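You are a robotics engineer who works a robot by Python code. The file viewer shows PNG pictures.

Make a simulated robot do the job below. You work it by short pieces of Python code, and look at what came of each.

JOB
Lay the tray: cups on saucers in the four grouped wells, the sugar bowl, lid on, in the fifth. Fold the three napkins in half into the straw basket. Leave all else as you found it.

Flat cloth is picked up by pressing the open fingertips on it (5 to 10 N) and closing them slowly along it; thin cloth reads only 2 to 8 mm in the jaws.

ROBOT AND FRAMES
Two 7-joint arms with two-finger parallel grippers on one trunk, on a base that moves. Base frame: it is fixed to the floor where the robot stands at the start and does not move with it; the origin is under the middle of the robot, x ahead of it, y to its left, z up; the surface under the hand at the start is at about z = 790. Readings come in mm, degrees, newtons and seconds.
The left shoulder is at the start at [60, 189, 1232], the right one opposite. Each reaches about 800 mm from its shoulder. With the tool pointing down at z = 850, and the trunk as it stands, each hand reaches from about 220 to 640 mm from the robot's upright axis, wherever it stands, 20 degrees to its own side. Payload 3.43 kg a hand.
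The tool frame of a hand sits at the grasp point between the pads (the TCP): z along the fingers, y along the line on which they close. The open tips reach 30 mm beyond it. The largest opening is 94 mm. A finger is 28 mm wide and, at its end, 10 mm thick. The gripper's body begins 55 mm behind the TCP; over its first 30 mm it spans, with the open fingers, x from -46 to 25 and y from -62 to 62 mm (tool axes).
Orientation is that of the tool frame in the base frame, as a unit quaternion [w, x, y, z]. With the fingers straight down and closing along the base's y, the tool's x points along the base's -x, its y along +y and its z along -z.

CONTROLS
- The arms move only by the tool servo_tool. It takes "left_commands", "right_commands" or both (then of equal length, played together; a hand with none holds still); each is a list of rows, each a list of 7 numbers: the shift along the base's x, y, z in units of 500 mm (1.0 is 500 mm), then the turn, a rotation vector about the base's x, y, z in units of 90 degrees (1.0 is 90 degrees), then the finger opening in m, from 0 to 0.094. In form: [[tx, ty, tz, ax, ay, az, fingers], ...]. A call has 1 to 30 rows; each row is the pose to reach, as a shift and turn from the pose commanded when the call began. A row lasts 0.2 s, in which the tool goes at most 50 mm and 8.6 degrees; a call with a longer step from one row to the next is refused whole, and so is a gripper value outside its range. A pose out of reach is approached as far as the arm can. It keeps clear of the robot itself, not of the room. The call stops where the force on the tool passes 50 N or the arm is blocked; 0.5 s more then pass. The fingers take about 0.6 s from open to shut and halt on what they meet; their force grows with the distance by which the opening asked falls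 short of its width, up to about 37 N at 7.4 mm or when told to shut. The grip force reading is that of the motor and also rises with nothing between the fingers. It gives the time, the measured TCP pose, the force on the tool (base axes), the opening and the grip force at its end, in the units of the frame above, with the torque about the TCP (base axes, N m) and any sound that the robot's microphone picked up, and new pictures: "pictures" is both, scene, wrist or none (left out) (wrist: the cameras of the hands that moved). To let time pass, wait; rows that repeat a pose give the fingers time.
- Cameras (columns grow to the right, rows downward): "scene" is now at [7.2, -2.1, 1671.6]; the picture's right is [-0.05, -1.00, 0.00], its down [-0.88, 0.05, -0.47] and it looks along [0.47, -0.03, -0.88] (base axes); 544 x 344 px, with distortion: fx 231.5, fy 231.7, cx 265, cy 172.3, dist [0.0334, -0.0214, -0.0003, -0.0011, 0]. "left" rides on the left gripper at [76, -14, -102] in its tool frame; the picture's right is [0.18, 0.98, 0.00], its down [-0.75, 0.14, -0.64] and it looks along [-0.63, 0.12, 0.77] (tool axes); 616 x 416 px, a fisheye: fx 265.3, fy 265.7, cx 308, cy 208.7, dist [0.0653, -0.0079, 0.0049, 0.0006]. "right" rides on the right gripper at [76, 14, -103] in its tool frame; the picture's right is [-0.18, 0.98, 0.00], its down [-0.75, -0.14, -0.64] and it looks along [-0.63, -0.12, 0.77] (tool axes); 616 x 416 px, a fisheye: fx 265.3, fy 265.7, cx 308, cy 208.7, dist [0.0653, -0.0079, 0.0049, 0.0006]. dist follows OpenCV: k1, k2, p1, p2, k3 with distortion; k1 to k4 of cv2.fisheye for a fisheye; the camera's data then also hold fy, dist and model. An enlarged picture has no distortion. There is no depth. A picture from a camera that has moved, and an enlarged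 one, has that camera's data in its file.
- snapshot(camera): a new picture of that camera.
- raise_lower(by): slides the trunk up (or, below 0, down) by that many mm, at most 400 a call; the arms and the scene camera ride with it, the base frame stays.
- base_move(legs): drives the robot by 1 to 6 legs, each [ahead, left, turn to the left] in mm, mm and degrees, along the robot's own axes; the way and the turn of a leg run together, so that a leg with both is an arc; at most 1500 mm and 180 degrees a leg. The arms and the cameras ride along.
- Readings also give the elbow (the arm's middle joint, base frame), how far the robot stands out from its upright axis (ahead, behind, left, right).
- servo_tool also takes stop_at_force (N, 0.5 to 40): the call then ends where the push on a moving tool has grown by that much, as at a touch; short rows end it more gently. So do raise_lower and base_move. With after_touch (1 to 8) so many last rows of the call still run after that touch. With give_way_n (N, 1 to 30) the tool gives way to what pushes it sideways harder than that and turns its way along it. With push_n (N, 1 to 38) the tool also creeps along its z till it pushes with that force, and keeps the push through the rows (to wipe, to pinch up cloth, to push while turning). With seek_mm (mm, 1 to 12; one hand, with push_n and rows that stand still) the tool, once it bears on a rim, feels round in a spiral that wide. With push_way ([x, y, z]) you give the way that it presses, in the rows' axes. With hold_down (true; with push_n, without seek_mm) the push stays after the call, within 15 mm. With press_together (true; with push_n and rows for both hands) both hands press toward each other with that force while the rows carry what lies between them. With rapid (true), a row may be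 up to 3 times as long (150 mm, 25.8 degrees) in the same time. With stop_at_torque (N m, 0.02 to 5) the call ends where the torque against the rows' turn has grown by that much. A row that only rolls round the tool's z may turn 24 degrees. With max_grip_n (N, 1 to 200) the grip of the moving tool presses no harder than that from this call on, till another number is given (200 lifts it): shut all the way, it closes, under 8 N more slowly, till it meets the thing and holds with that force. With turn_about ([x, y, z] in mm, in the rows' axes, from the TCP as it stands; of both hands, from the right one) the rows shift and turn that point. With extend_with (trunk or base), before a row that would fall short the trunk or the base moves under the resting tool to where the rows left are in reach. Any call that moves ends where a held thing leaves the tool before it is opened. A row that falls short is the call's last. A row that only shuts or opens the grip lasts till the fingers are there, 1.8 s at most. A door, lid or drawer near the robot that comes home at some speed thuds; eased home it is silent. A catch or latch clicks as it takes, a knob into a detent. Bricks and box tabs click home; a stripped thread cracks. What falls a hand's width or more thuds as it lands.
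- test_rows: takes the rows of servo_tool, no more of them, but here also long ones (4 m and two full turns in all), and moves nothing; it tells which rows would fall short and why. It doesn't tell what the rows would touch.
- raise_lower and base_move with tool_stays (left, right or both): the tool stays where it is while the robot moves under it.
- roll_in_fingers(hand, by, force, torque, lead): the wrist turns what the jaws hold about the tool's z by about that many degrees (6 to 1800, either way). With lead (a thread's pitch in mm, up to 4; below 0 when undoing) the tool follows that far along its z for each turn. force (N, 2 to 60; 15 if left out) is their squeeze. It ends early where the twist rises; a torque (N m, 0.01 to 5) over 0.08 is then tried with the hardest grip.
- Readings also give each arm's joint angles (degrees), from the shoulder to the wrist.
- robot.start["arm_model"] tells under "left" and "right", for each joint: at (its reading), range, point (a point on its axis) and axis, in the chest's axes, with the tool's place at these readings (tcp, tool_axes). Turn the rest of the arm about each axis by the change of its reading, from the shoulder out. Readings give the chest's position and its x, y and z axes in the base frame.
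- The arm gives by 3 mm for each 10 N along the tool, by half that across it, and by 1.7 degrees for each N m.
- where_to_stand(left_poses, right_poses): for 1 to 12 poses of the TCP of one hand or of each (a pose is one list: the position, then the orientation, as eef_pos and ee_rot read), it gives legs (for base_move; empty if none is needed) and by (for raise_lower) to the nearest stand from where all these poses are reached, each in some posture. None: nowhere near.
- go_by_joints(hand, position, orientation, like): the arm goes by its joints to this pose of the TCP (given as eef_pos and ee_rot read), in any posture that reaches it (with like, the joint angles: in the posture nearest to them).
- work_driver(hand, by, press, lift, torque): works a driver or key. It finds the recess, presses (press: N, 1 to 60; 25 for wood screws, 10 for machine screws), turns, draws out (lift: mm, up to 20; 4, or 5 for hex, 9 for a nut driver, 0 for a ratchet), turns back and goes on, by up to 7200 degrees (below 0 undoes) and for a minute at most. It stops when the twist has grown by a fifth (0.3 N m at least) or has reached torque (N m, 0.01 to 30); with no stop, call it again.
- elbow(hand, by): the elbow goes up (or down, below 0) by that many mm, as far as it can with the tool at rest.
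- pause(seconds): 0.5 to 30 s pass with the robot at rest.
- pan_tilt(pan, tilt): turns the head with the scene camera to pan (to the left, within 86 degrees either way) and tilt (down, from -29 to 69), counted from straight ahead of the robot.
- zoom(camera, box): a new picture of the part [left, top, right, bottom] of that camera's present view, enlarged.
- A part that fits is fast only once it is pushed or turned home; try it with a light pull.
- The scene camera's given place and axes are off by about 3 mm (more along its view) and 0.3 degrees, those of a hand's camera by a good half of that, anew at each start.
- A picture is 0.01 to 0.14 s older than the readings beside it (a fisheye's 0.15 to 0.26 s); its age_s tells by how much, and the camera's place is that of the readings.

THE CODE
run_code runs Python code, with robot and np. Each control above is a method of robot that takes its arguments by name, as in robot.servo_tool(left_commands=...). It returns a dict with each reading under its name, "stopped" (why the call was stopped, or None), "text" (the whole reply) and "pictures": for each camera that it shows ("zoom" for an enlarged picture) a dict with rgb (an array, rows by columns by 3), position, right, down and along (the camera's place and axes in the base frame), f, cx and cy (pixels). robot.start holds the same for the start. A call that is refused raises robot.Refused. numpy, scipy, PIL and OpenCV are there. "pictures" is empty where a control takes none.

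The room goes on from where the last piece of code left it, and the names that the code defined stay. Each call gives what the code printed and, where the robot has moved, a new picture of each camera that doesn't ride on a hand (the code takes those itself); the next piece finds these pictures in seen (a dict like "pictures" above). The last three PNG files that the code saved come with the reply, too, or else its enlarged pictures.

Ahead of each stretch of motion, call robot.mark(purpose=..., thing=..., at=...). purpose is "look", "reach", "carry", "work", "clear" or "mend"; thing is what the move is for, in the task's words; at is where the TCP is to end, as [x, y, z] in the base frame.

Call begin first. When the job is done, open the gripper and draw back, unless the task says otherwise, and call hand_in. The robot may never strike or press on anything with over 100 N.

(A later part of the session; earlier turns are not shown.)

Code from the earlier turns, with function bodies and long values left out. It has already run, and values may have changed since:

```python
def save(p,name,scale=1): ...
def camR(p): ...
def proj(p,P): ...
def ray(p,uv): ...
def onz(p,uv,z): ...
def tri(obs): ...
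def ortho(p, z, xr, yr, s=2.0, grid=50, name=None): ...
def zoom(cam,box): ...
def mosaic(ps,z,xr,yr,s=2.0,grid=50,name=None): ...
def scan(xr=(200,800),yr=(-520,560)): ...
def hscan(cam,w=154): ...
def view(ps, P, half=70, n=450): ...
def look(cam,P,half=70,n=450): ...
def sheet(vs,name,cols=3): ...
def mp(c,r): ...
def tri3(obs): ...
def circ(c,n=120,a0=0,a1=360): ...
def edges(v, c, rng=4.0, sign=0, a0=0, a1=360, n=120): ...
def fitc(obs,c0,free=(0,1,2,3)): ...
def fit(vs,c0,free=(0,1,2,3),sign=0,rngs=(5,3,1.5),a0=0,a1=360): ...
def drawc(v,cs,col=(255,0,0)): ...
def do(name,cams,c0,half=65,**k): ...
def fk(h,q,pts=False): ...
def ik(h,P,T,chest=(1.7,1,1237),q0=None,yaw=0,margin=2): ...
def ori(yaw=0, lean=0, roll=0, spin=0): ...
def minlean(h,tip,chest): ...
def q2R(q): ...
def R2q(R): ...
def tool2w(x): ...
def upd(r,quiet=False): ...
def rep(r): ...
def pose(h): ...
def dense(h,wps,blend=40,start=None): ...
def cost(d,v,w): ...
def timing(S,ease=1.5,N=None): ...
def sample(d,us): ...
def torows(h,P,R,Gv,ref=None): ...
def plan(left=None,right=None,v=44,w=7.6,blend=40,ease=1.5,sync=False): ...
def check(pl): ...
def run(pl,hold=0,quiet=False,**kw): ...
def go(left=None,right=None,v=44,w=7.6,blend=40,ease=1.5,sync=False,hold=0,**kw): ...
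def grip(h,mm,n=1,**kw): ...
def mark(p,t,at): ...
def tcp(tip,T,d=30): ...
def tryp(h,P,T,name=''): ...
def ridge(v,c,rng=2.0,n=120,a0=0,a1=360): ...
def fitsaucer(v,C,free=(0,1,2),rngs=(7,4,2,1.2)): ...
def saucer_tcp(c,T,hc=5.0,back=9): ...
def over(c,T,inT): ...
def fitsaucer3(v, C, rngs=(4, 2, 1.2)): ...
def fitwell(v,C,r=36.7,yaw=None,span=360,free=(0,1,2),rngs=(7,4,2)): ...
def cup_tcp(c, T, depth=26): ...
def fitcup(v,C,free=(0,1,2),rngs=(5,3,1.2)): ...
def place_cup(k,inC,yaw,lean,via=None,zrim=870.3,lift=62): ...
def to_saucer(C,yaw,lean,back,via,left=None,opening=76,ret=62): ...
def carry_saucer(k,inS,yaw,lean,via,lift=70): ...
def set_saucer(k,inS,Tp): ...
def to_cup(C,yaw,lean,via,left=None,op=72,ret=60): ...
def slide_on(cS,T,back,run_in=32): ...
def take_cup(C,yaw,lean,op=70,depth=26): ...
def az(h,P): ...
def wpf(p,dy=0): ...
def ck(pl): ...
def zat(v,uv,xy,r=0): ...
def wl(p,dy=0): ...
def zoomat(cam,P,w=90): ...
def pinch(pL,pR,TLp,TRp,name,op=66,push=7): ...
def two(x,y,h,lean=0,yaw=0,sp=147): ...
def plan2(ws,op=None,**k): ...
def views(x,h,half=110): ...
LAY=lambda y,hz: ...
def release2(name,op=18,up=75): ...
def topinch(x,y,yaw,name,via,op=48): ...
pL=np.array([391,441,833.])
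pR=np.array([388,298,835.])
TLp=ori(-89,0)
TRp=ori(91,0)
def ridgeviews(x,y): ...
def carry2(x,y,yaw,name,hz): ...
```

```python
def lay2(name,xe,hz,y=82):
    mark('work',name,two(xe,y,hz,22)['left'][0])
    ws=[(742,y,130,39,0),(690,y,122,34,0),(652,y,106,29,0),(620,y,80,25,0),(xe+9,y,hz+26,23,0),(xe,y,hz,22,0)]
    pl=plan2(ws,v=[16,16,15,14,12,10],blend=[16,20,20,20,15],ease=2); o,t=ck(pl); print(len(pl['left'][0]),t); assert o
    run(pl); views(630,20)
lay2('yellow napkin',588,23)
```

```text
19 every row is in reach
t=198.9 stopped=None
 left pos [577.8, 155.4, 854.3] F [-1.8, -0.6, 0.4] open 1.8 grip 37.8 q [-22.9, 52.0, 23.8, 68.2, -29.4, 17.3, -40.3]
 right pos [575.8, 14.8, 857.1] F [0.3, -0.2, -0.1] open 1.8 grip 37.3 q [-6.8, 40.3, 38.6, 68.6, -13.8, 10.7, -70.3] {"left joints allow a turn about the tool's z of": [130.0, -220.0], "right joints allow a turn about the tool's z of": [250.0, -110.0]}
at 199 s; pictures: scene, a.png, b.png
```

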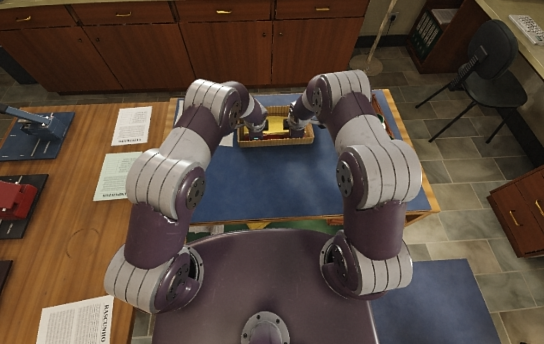

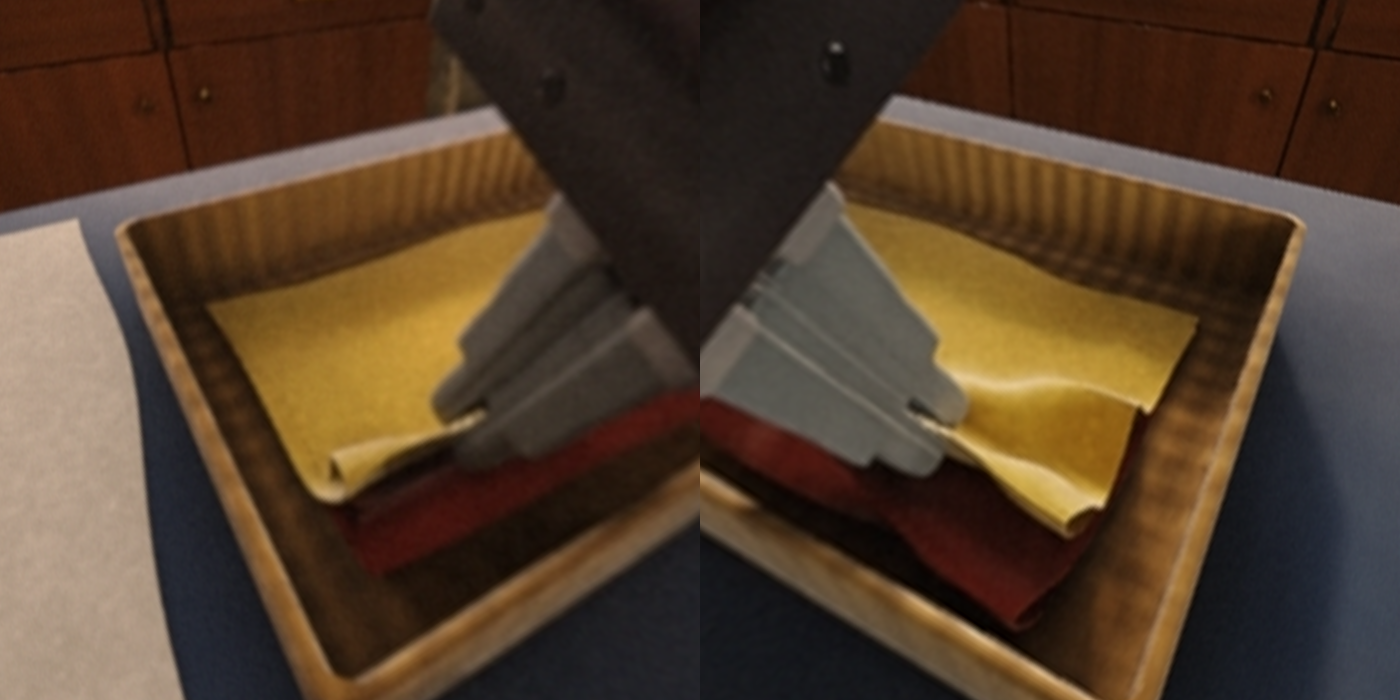

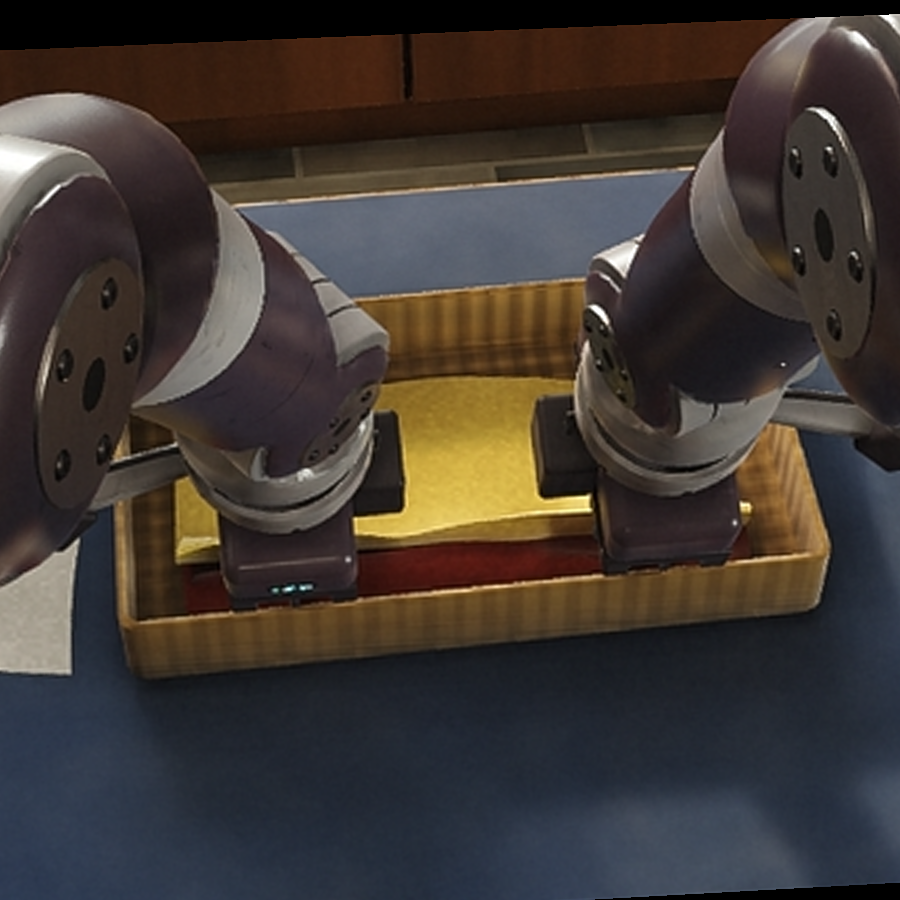

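```python
mark('work','yellow napkin',two(580,82,25,13)['left'][0])
pl=plan2([(580,82,25,13,0)],v=6,w=4,ease=1); o,t=ck(pl); assert o,t
run(pl,quiet=True,stop_at_force=4)
release2('yellow napkin',op=14,up=70)
def basketviews():
    HL=hscan('left',205); HR=hscan('right',205)
    a=mosaic(HL,814,(530,730),(60,240),3.6,grid=20); b=mosaic(HR,818,(530,730),(-70,110),3.6,grid=20)
    sheet([a,b],'c.png',2)
views(625,10,120); basketviews()
```

```text
t=202.5 stopped=None
 left pos [558.6, 154.8, 926.2] F [0.7, 0.6, -0.4] open 14.0 grip 0.0 q [-22.5, 46.7, 15.1, 73.0, -9.1, 33.9, -60.5]
 right pos [556.8, 13.3, 927.1] F [0.3, 0.4, 0.1] open 14.0 grip 0.1 q [-6.2, 34.0, 30.8, 73.6, -2.2, 29.0, -82.2] {"left joints allow a turn about the tool's z of": [110.0, -230.0], "right joints allow a turn about the tool's z of": [250.0, -90.0]}
at 202 s; pictures: scene, a.png, b.png, c.png
```

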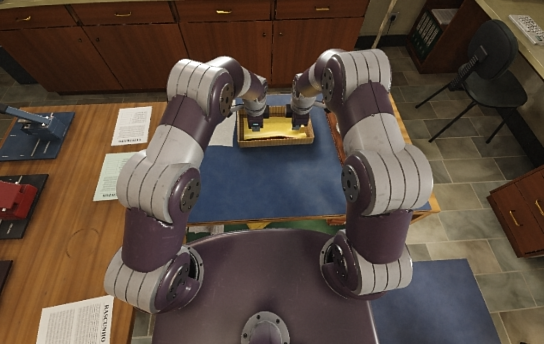

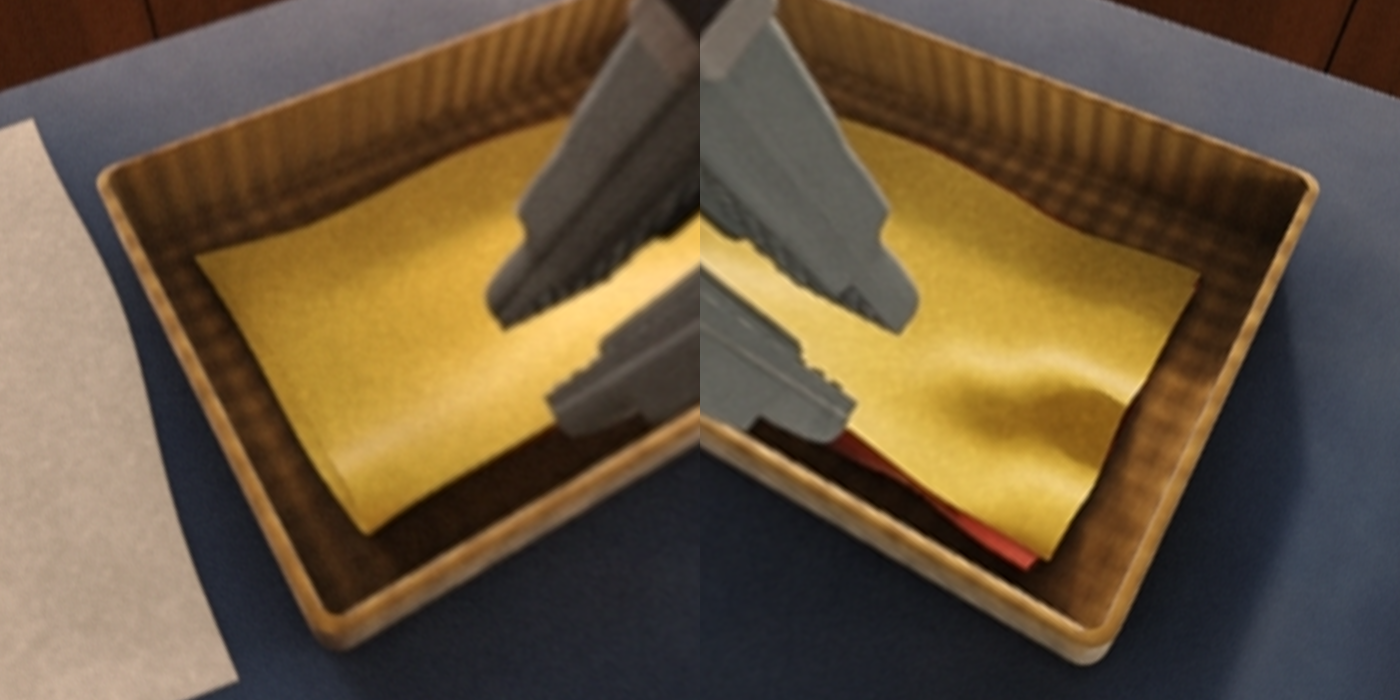

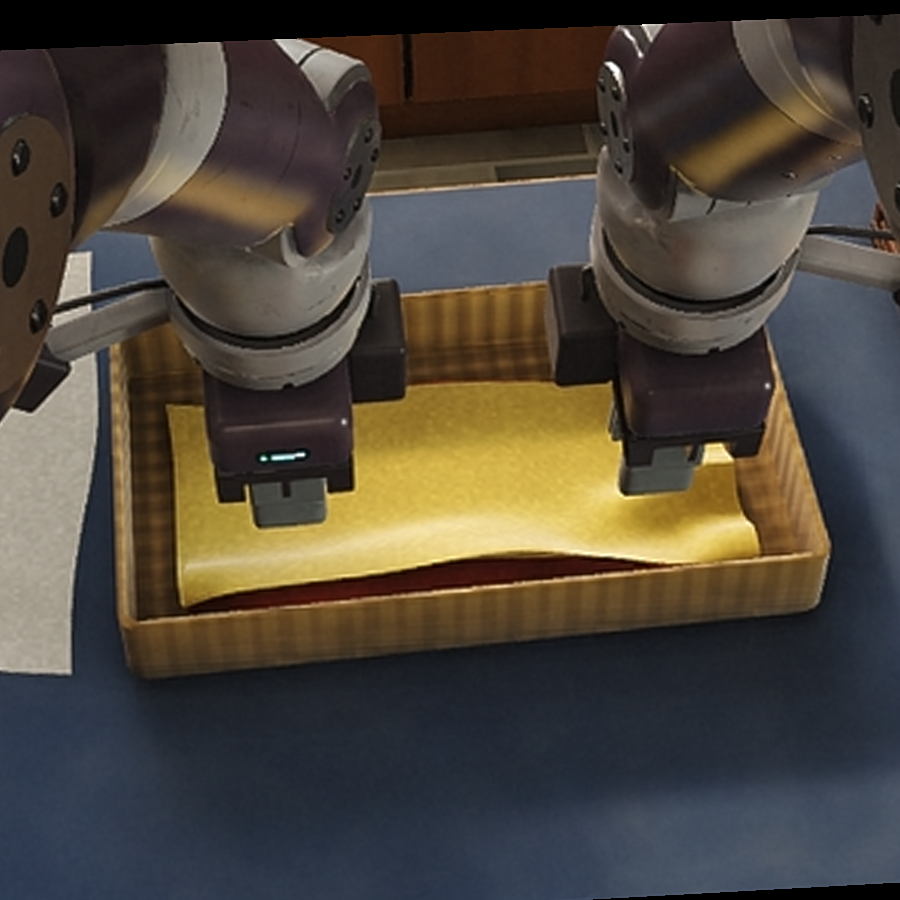

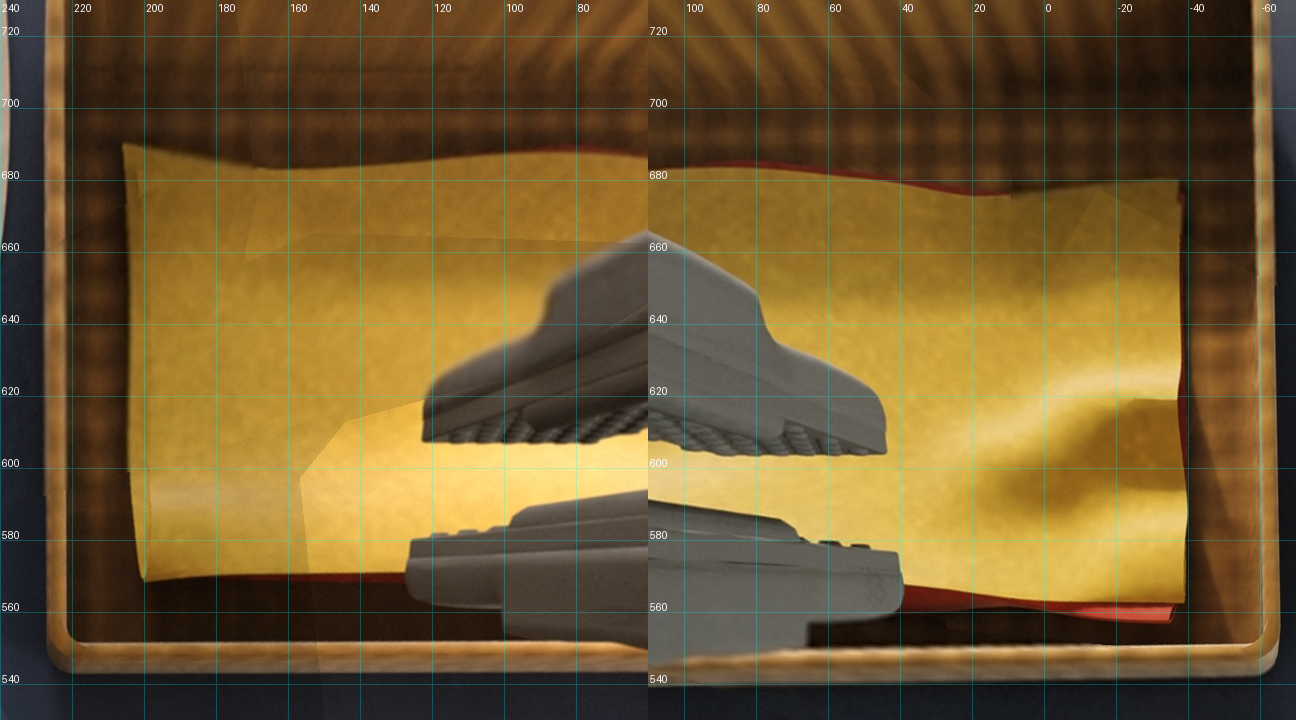

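```python
Tw=ori(-2,0); pW=np.array([586,375,833.])
mark('reach','white napkin',pW)
PR,TR=pose('right')
pl=plan(left=[([560,300,915],ori(-25,3),80),(pW+[0,0,45],Tw,94),(pW+[0,0,20],Tw,94)],right=[([455,130,915],ori(88,0),48)],blend={'left':[60,18],'right':0}); o,t=ck(pl); print(t); assert o
run(pl)
HL=hscan('left',205); save(mosaic(HL,804,(500,720),(220,530),3.2,grid=20),'a.png')
```

```text
every row is in reach
t=205.7 stopped=None
 left pos [585.6, 374.2, 852.2] F [-0.7, 0.1, 2.8] open 94.0 grip 0.0 q [3.5, 62.9, 11.9, 58.6, -0.4, 46.5, -5.1]
 right pos [455.1, 130.0, 915.1] F [0.1, 0.0, 0.1] open 47.9 grip 0.1 q [-22.7, 30.1, 32.9, 80.7, 0.6, 35.9, -65.7] {"left joints allow a turn about the tool's z of": [160.0, -170.0], "right joints allow a turn about the tool's z of": [230.0, -100.0]}
at 206 s; pictures: scene, a.png
```

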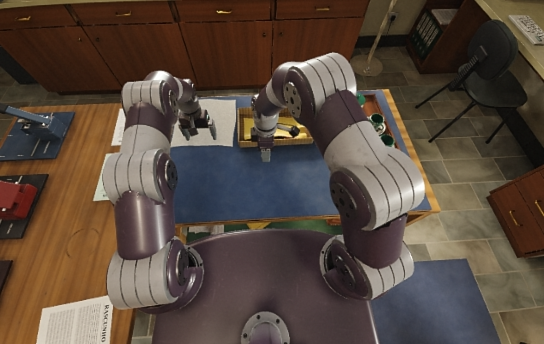

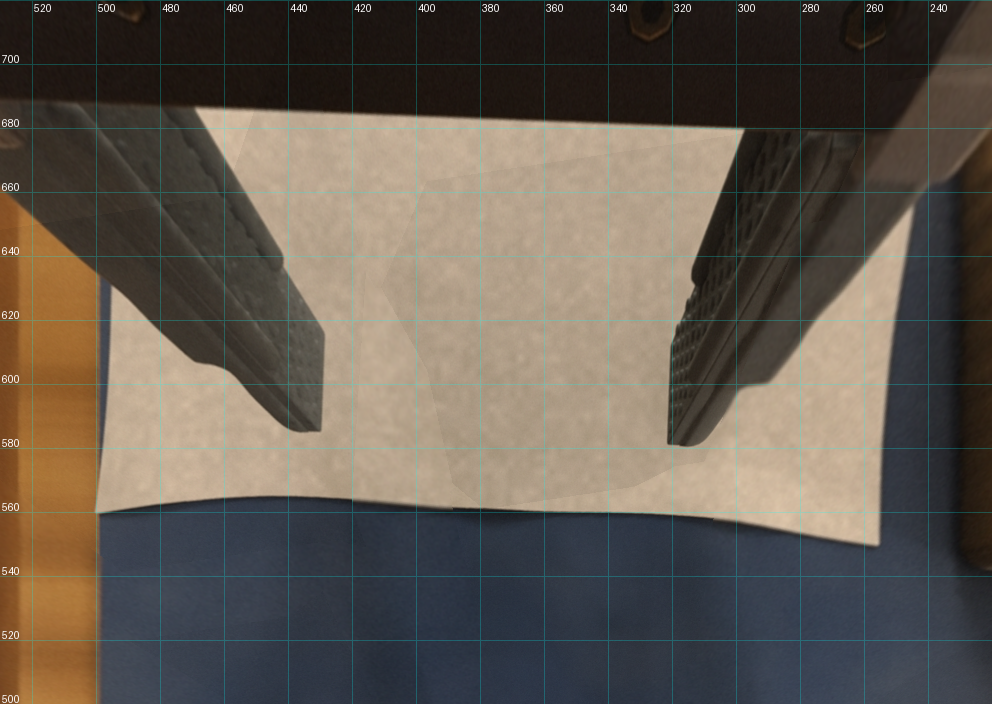

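```python
mark('work','white napkin',pW+[-225,-5,0])
go(left=[(pW+[0,0,3],Tw,94)],v=12,ease=1,quiet=True)
s=np.concatenate([np.zeros(4),timing(225/16,2.5)])
rows=[[-225*a/500,-5*a/500,0,0,0,0,0.094] for a in s]; print(len(rows))
upd(robot.servo_tool(left_commands=rows,push_n=6))
SC1=scan((250,700),(200,530))
mosaic(SC1,804,(250,720),(180,540),2,name='m0.png');
HL=hscan('left',205); save(mosaic(HL,804,(290,500),(220,530),3.2,grid=20),'a.png')
```

```text
21
t=211.3 stopped=None
 left pos [361.4, 370.7, 833.6] F [0.2, -0.1, 4.6] open 94.0 grip 0.2 q [5.5, 29.3, 38.6, 106.2, -1.3, 5.6, -6.2]
 right pos [455.2, 130.1, 915.1] F [0.2, 0.3, 0.1] open 47.9 grip 0.1 q [-22.7, 30.3, 32.8, 80.5, 0.6, 36.1, -65.7] {"left joints allow a turn about the tool's z of": [320.0, -180.0]}
at 211 s; pictures: scene, m0.png, a.png
```

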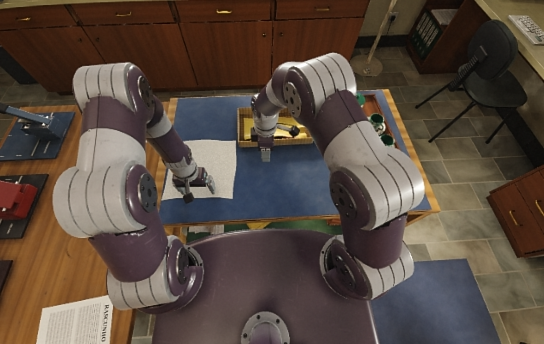

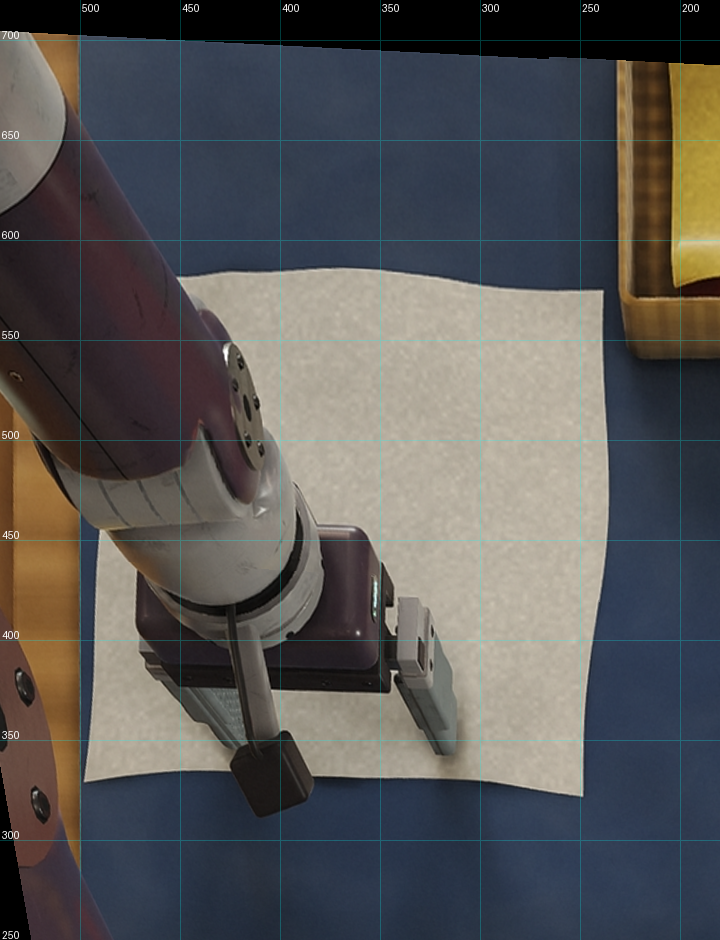

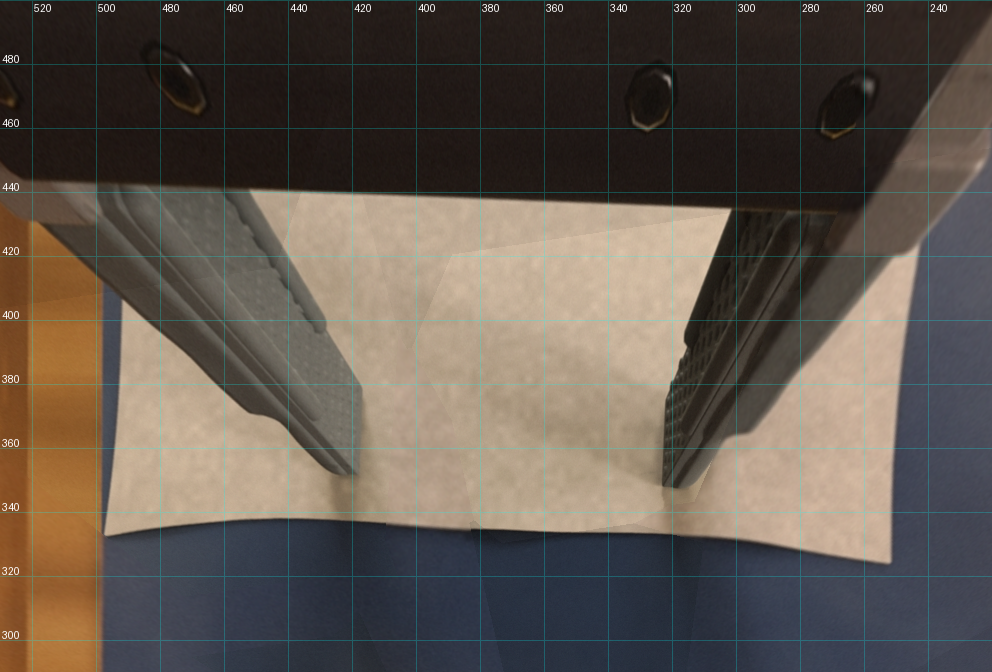

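```python
PL,TL=pose('left'); t=two(459,365,24,0,-1.7,149); t2=two(459,365,50,0,-1.7,149)
mark('reach','white napkin',two(459,365,0,0,-1.7,149)['left'][0])
pl=plan(left=[(PL+[4,4,40],ori(-8,0),90),(t2['left'][0],t2['left'][1],48),(*t['left'],48)],right=[(t2['right'][0]+[0,-25,10],t2['right'][1],48),(*t['right'],48)],blend={'left':[18,18],'right':25})
o,tx=ck(pl); print(len(pl['left'][0]),tx); assert o
print(np.round(np.linalg.norm((pl['left'][0]-pl['right'][0])[:,:2],axis=1)))
run(pl)
x,y=459,365
HL=hscan('left',205); HR=hscan('right',205)
a=mosaic(HL,804,(x-150,x+150),(y-20,y+150),3,grid=20); b=mosaic(HR,808,(x-150,x+150),(y-150,y+20),3,grid=20)
sheet([a,b],'a.png',2)
```

```text
14 every row is in reach
[255. 245. 233. 222. 211. 201. 190. 180. 170. 161. 153. 149. 146. 144.]
t=214.6 stopped=None
 left pos [461.2, 439.3, 857.2] F [1.4, 0.7, -0.4] open 47.9 grip 0.1 q [13.4, 39.9, 26.6, 87.9, -1.1, 25.3, -103.6]
 right pos [454.2, 296.2, 860.1] F [0.3, 0.0, 0.2] open 47.9 grip 0.0 q [-40.1, 55.9, 22.0, 55.8, 0.3, 46.4, -48.5] {"left joints allow a turn about the tool's z of": [60.0, -270.0], "right joints allow a turn about the tool's z of": [220.0, -120.0]}
at 215 s; pictures: scene, a.png
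```

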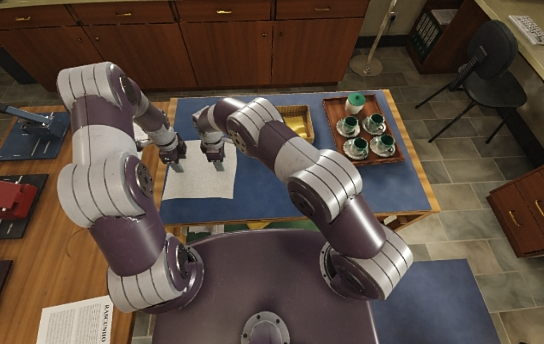

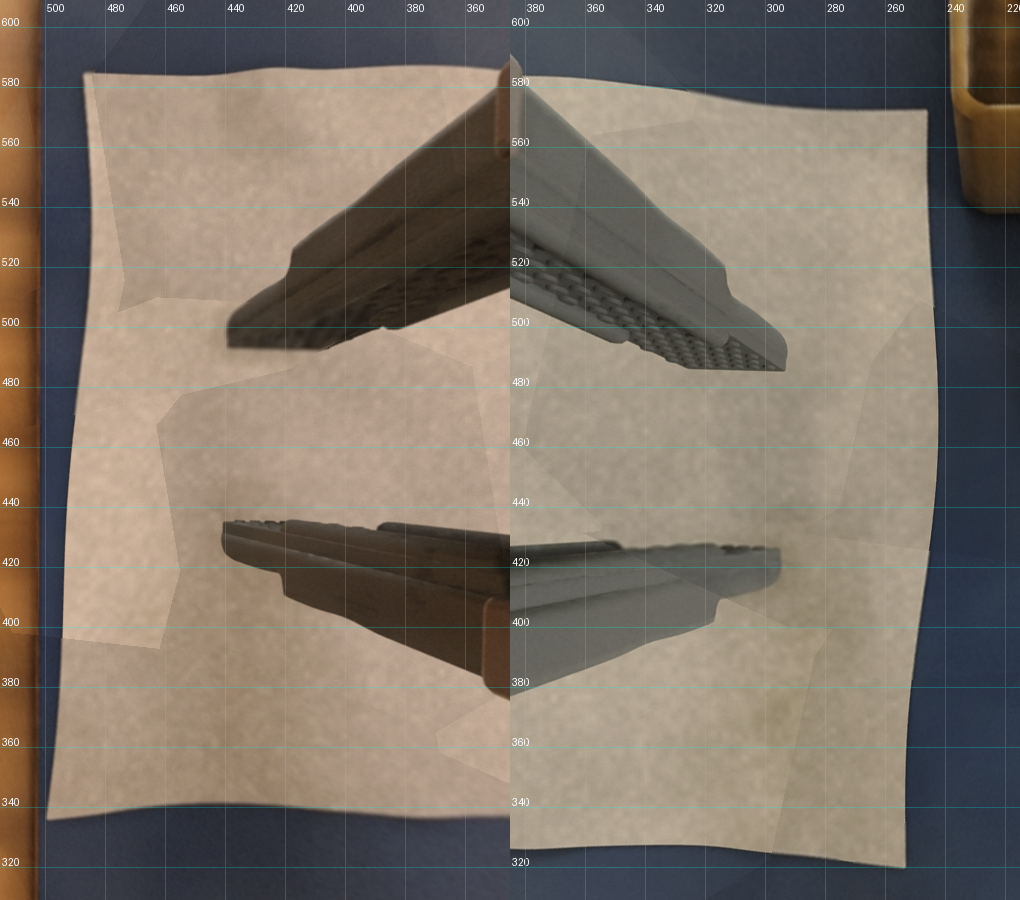

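```python
pL=np.array([461.5,440.5,833.]); pR=np.array([448.5,297.5,835.]); TLp=ori(-92.5,0); TRp=ori(87.5,0)
r=pinch(pL,pR,TLp,TRp,'white napkin',op=48)
ridgeviews(456,366)
```

```text
t=219.7 stopped=None
 left pos [461.8, 440.0, 833.8] F [1.0, 0.8, 6.2] open 1.8 grip 37.1 q [13.6, 43.5, 27.3, 85.5, -0.6, 23.4, -105.4]
 right pos [449.9, 297.7, 835.3] F [0.7, 0.6, 7.5] open 1.8 grip 36.5 q [-40.6, 58.4, 22.9, 54.9, 0.2, 43.1, -47.3] {'left_mean force': [0.99, 1.02, 6.51], 'right_mean force': [-0.55, 0.18, 6.48], "left joints allow a turn about the tool's z of": [60.0, -280.0], "right joints allow a turn about the tool's z of": [210.0, -120.0]}
at 220 s; pictures: scene, a.png, b.png
```

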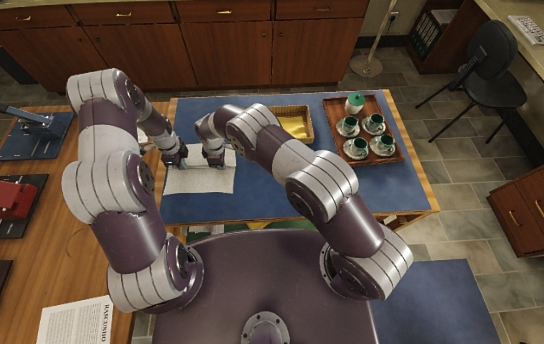

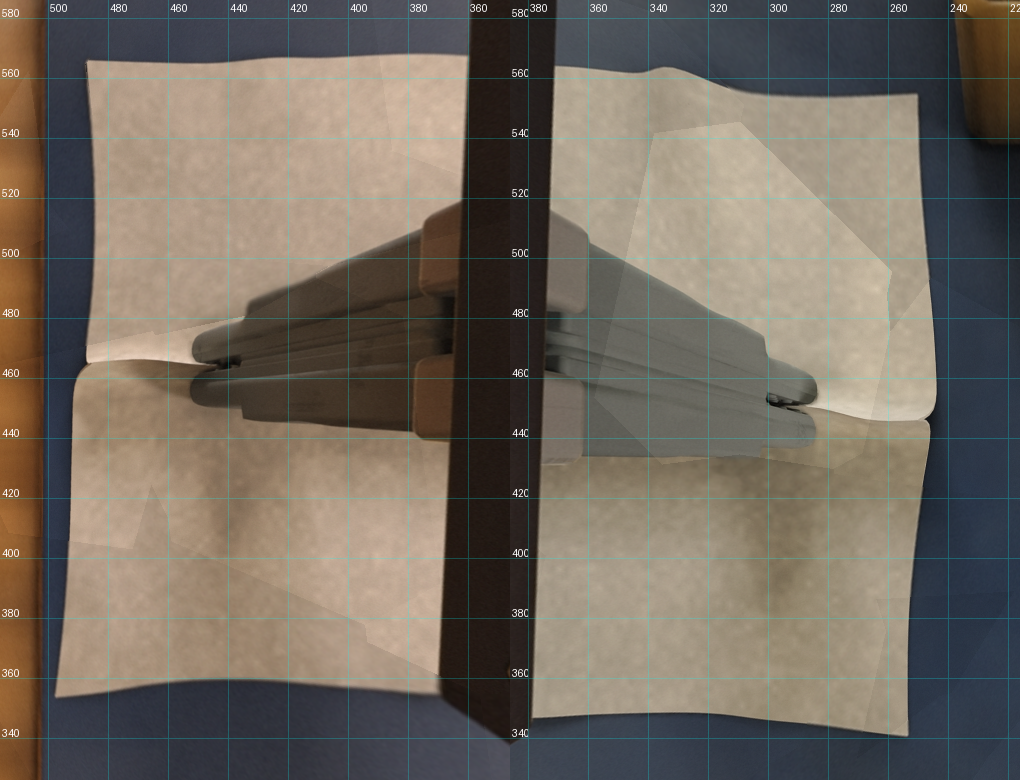

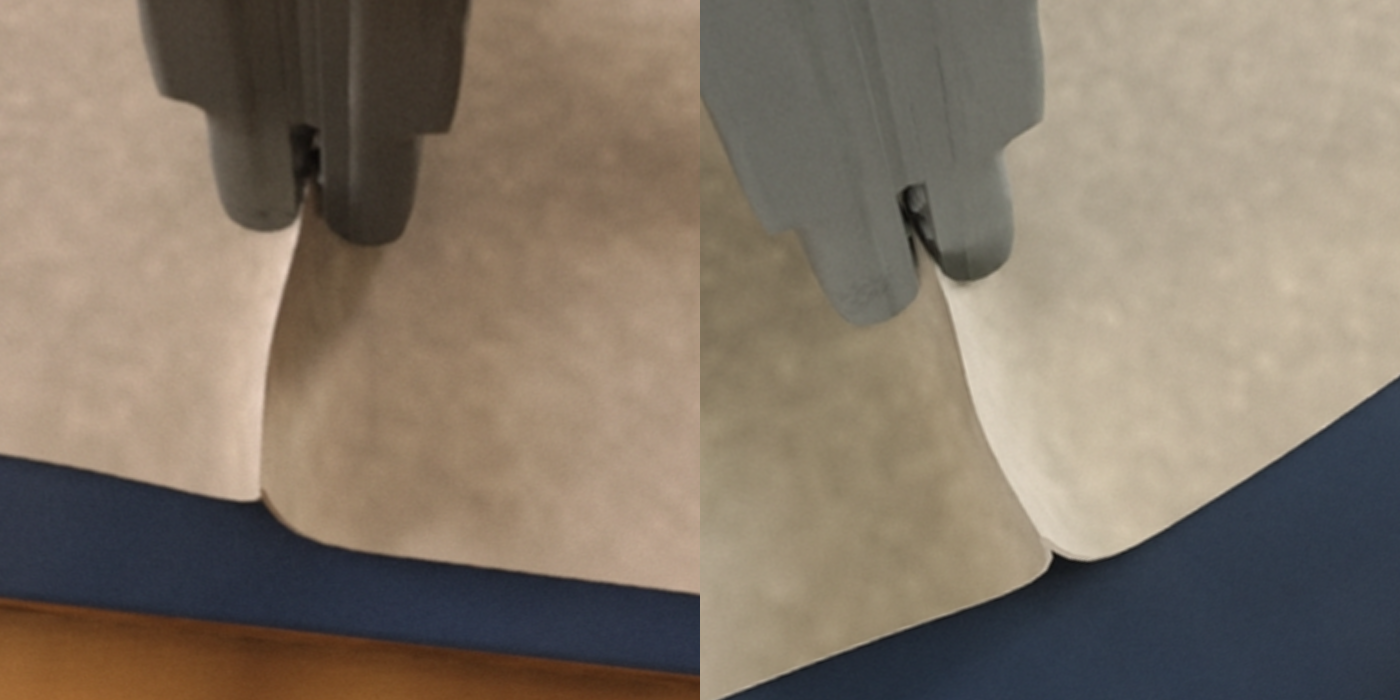

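```python
mark('carry','white napkin',two(581,82,28,14)['left'][0])
ws=[(458,366,70,2,-2.5,148),(466,342,168,9,-2.2),(570,160,178,18,0),(690,84,177,31,0),(745,82,170,40,0)]
pl=plan2(ws,v=[16,24,32,32,22],blend=[30,60,70,25],ease=2); o,t=ck(pl); print(len(pl['left'][0]),t); assert o
run(pl); views(745,110)
```

```text
24 every row is in reach
t=225.0 stopped=None
 left pos [727.8, 155.5, 995.7] F [-1.6, -0.8, -0.3] open 1.8 grip 37.4 q [-19.2, 63.3, 7.2, 43.1, -24.7, 30.5, -53.8]
 right pos [724.2, 13.3, 996.2] F [0.0, 0.6, -0.4] open 1.8 grip 36.5 q [-5.5, 50.3, 19.1, 51.5, -11.2, 19.8, -75.3] {"left joints allow a turn about the tool's z of": [120.0, -230.0], "right joints allow a turn about the tool's z of": [250.0, -90.0]}
at 226 s; pictures: scene, a.png, b.png
```

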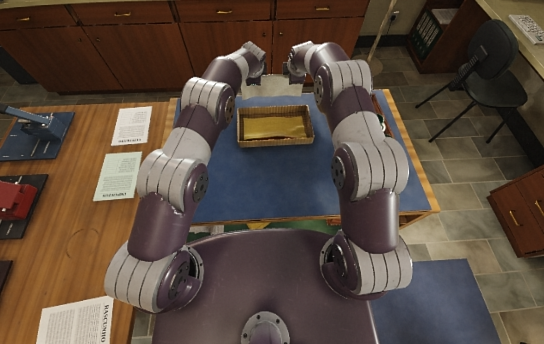

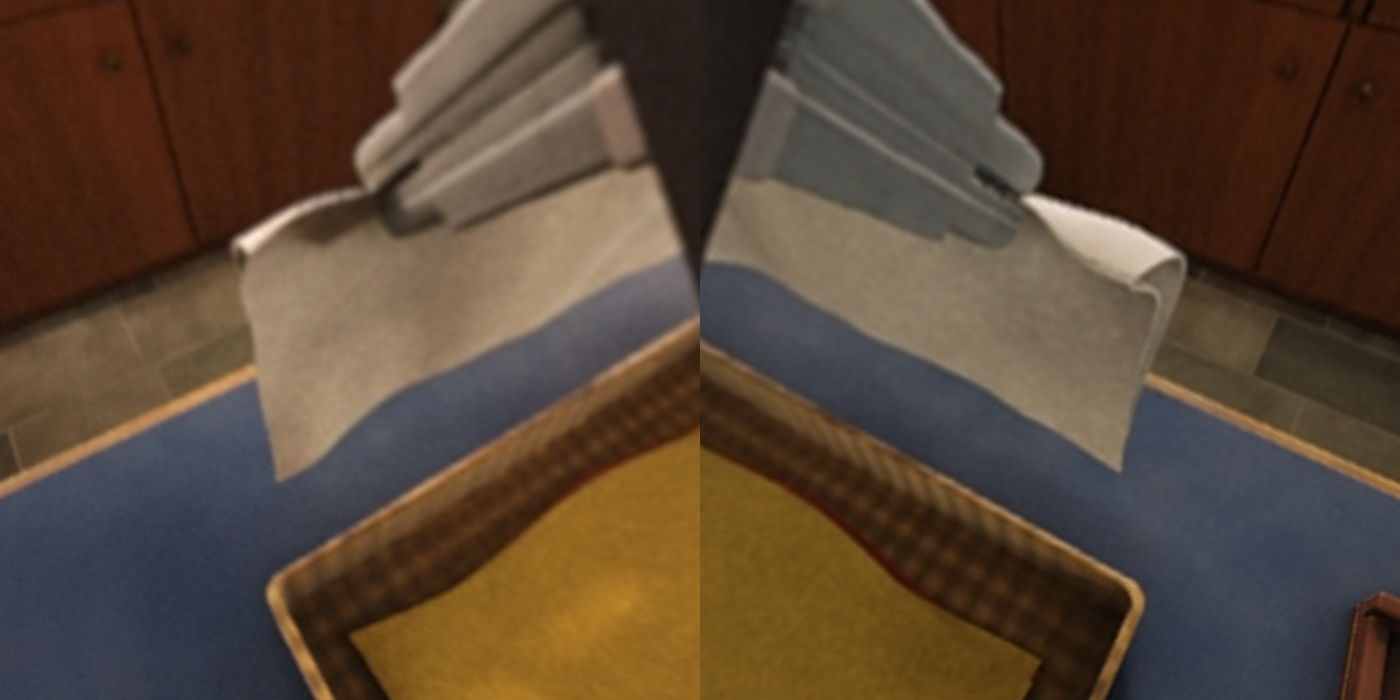

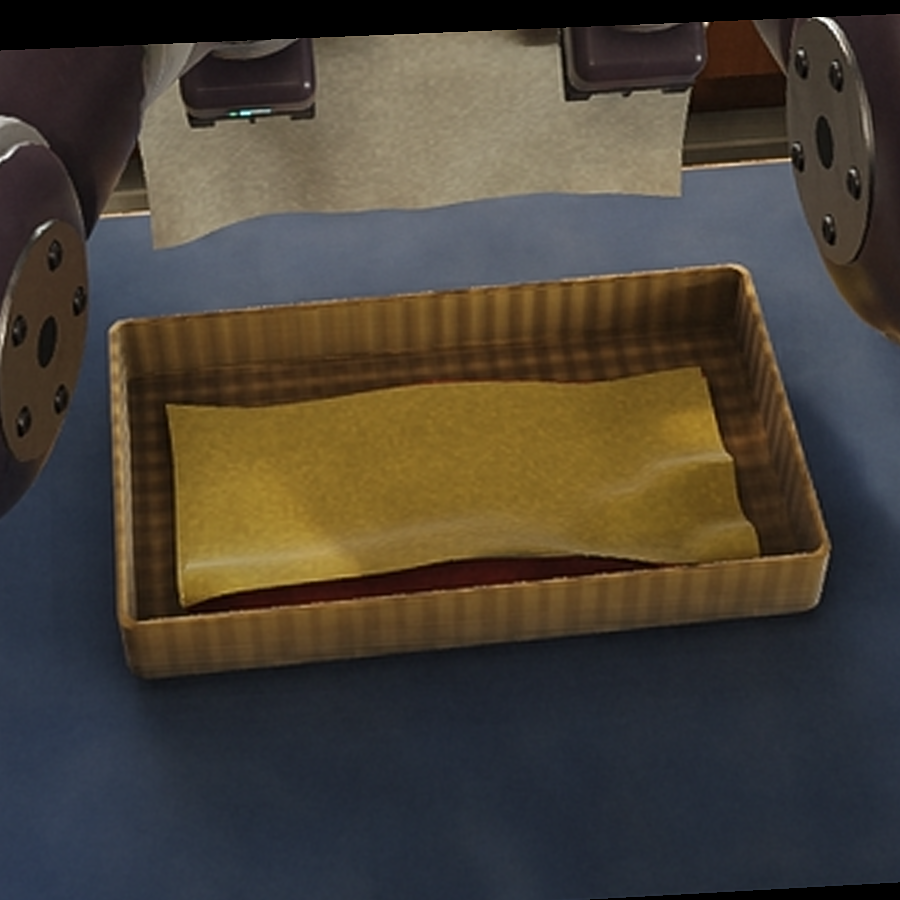

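```python
y=79.5; mark('work','white napkin',two(581,y,27,15)['left'][0])
ws=[(742,y,128,39,0),(690,y,118,34,0),(652,y,98,29,0),(622,y,68,25,0),(598,y,40,21,0),(581,y,27,15,0)]
pl=plan2(ws,v=[16,16,15,14,12,10],blend=[16,20,20,20,15],ease=2); o,t=ck(pl); print(len(pl['left'][0]),t); assert o
run(pl); views(630,20)
```

```text
18 every row is in reach
t=230.0 stopped=None
 left pos [573.4, 153.0, 859.5] F [0.4, 0.3, -0.4] open 1.8 grip 37.4 q [-22.2, 54.8, 19.5, 64.7, -12.0, 27.6, -57.7]
 right pos [571.3, 11.8, 862.3] F [-0.2, 0.2, -0.2] open 1.8 grip 36.8 q [-5.9, 44.5, 30.0, 70.4, -3.3, 19.8, -81.1] {"left joints allow a turn about the tool's z of": [110.0, -230.0], "right joints allow a turn about the tool's z of": [250.0, -90.0]}
at 230 s; pictures: scene, a.png, b.png
```

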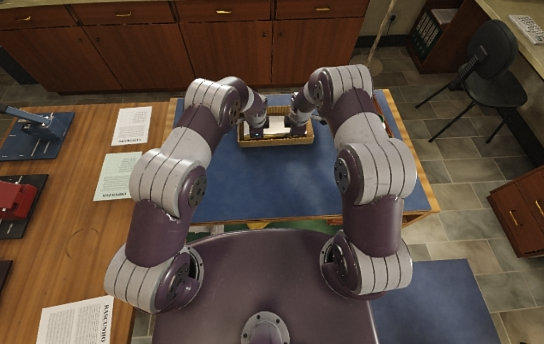

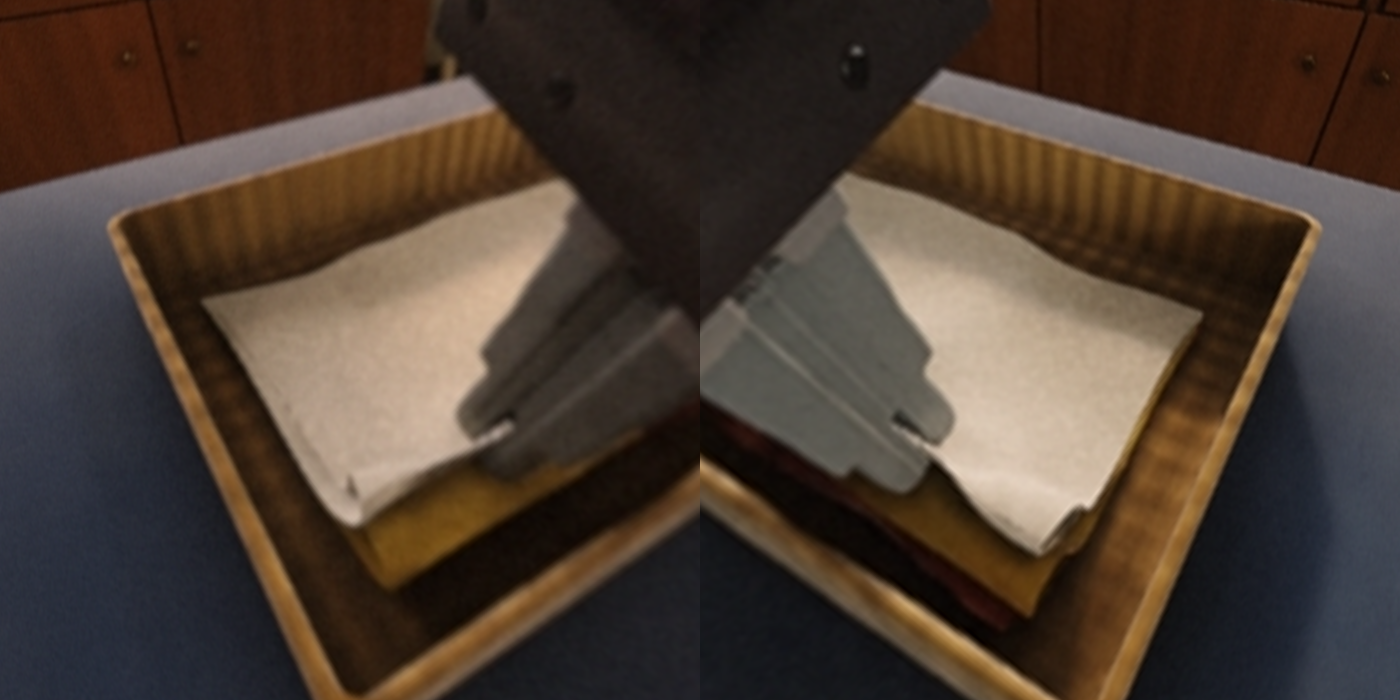

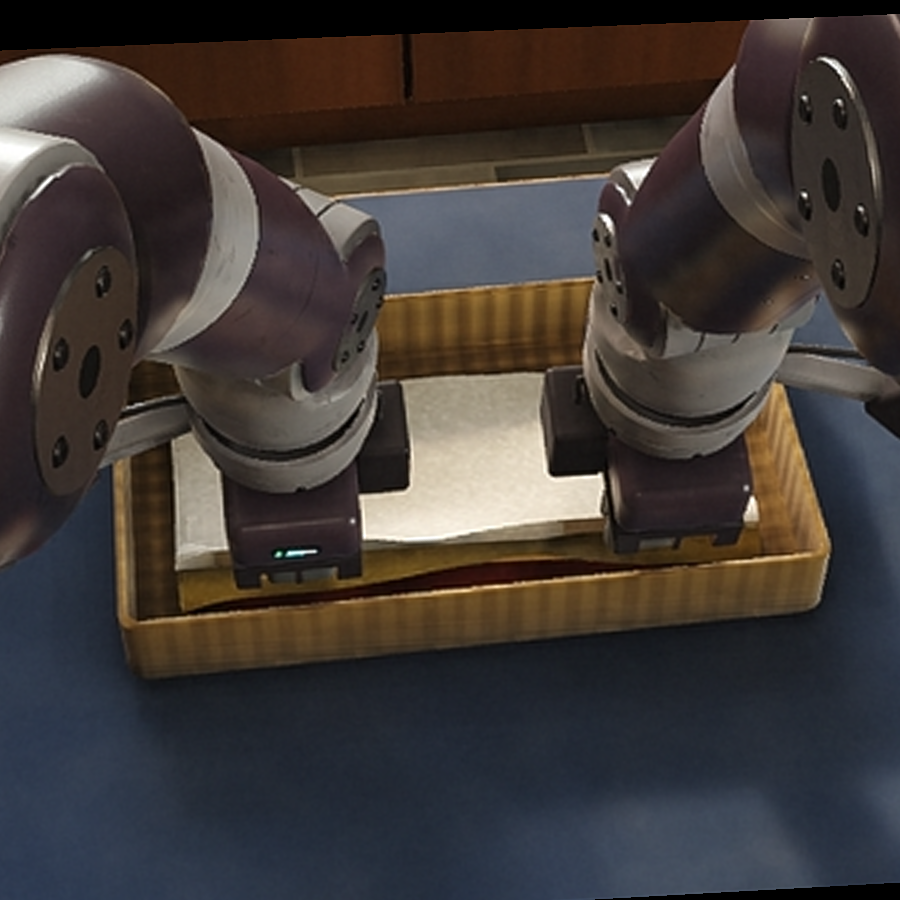

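```python
release2('white napkin',op=14,up=62)
views(625,10,120); basketviews()
```

```text
t=232.1 stopped=None
 left pos [558.1, 152.6, 919.1] F [0.3, 0.3, -0.2] open 14.0 grip 0.0 q [-23.1, 44.6, 19.9, 71.7, -11.9, 30.6, -57.3]
 right pos [555.3, 11.9, 922.1] F [0.1, 0.1, 0.2] open 14.0 grip 0.1 q [-6.2, 33.8, 30.0, 77.7, -3.0, 23.2, -81.2] {"left joints allow a turn about the tool's z of": [110.0, -230.0], "right joints allow a turn about the tool's z of": [250.0, -90.0]}
at 232 s; pictures: scene, a.png, b.png, c.png
```

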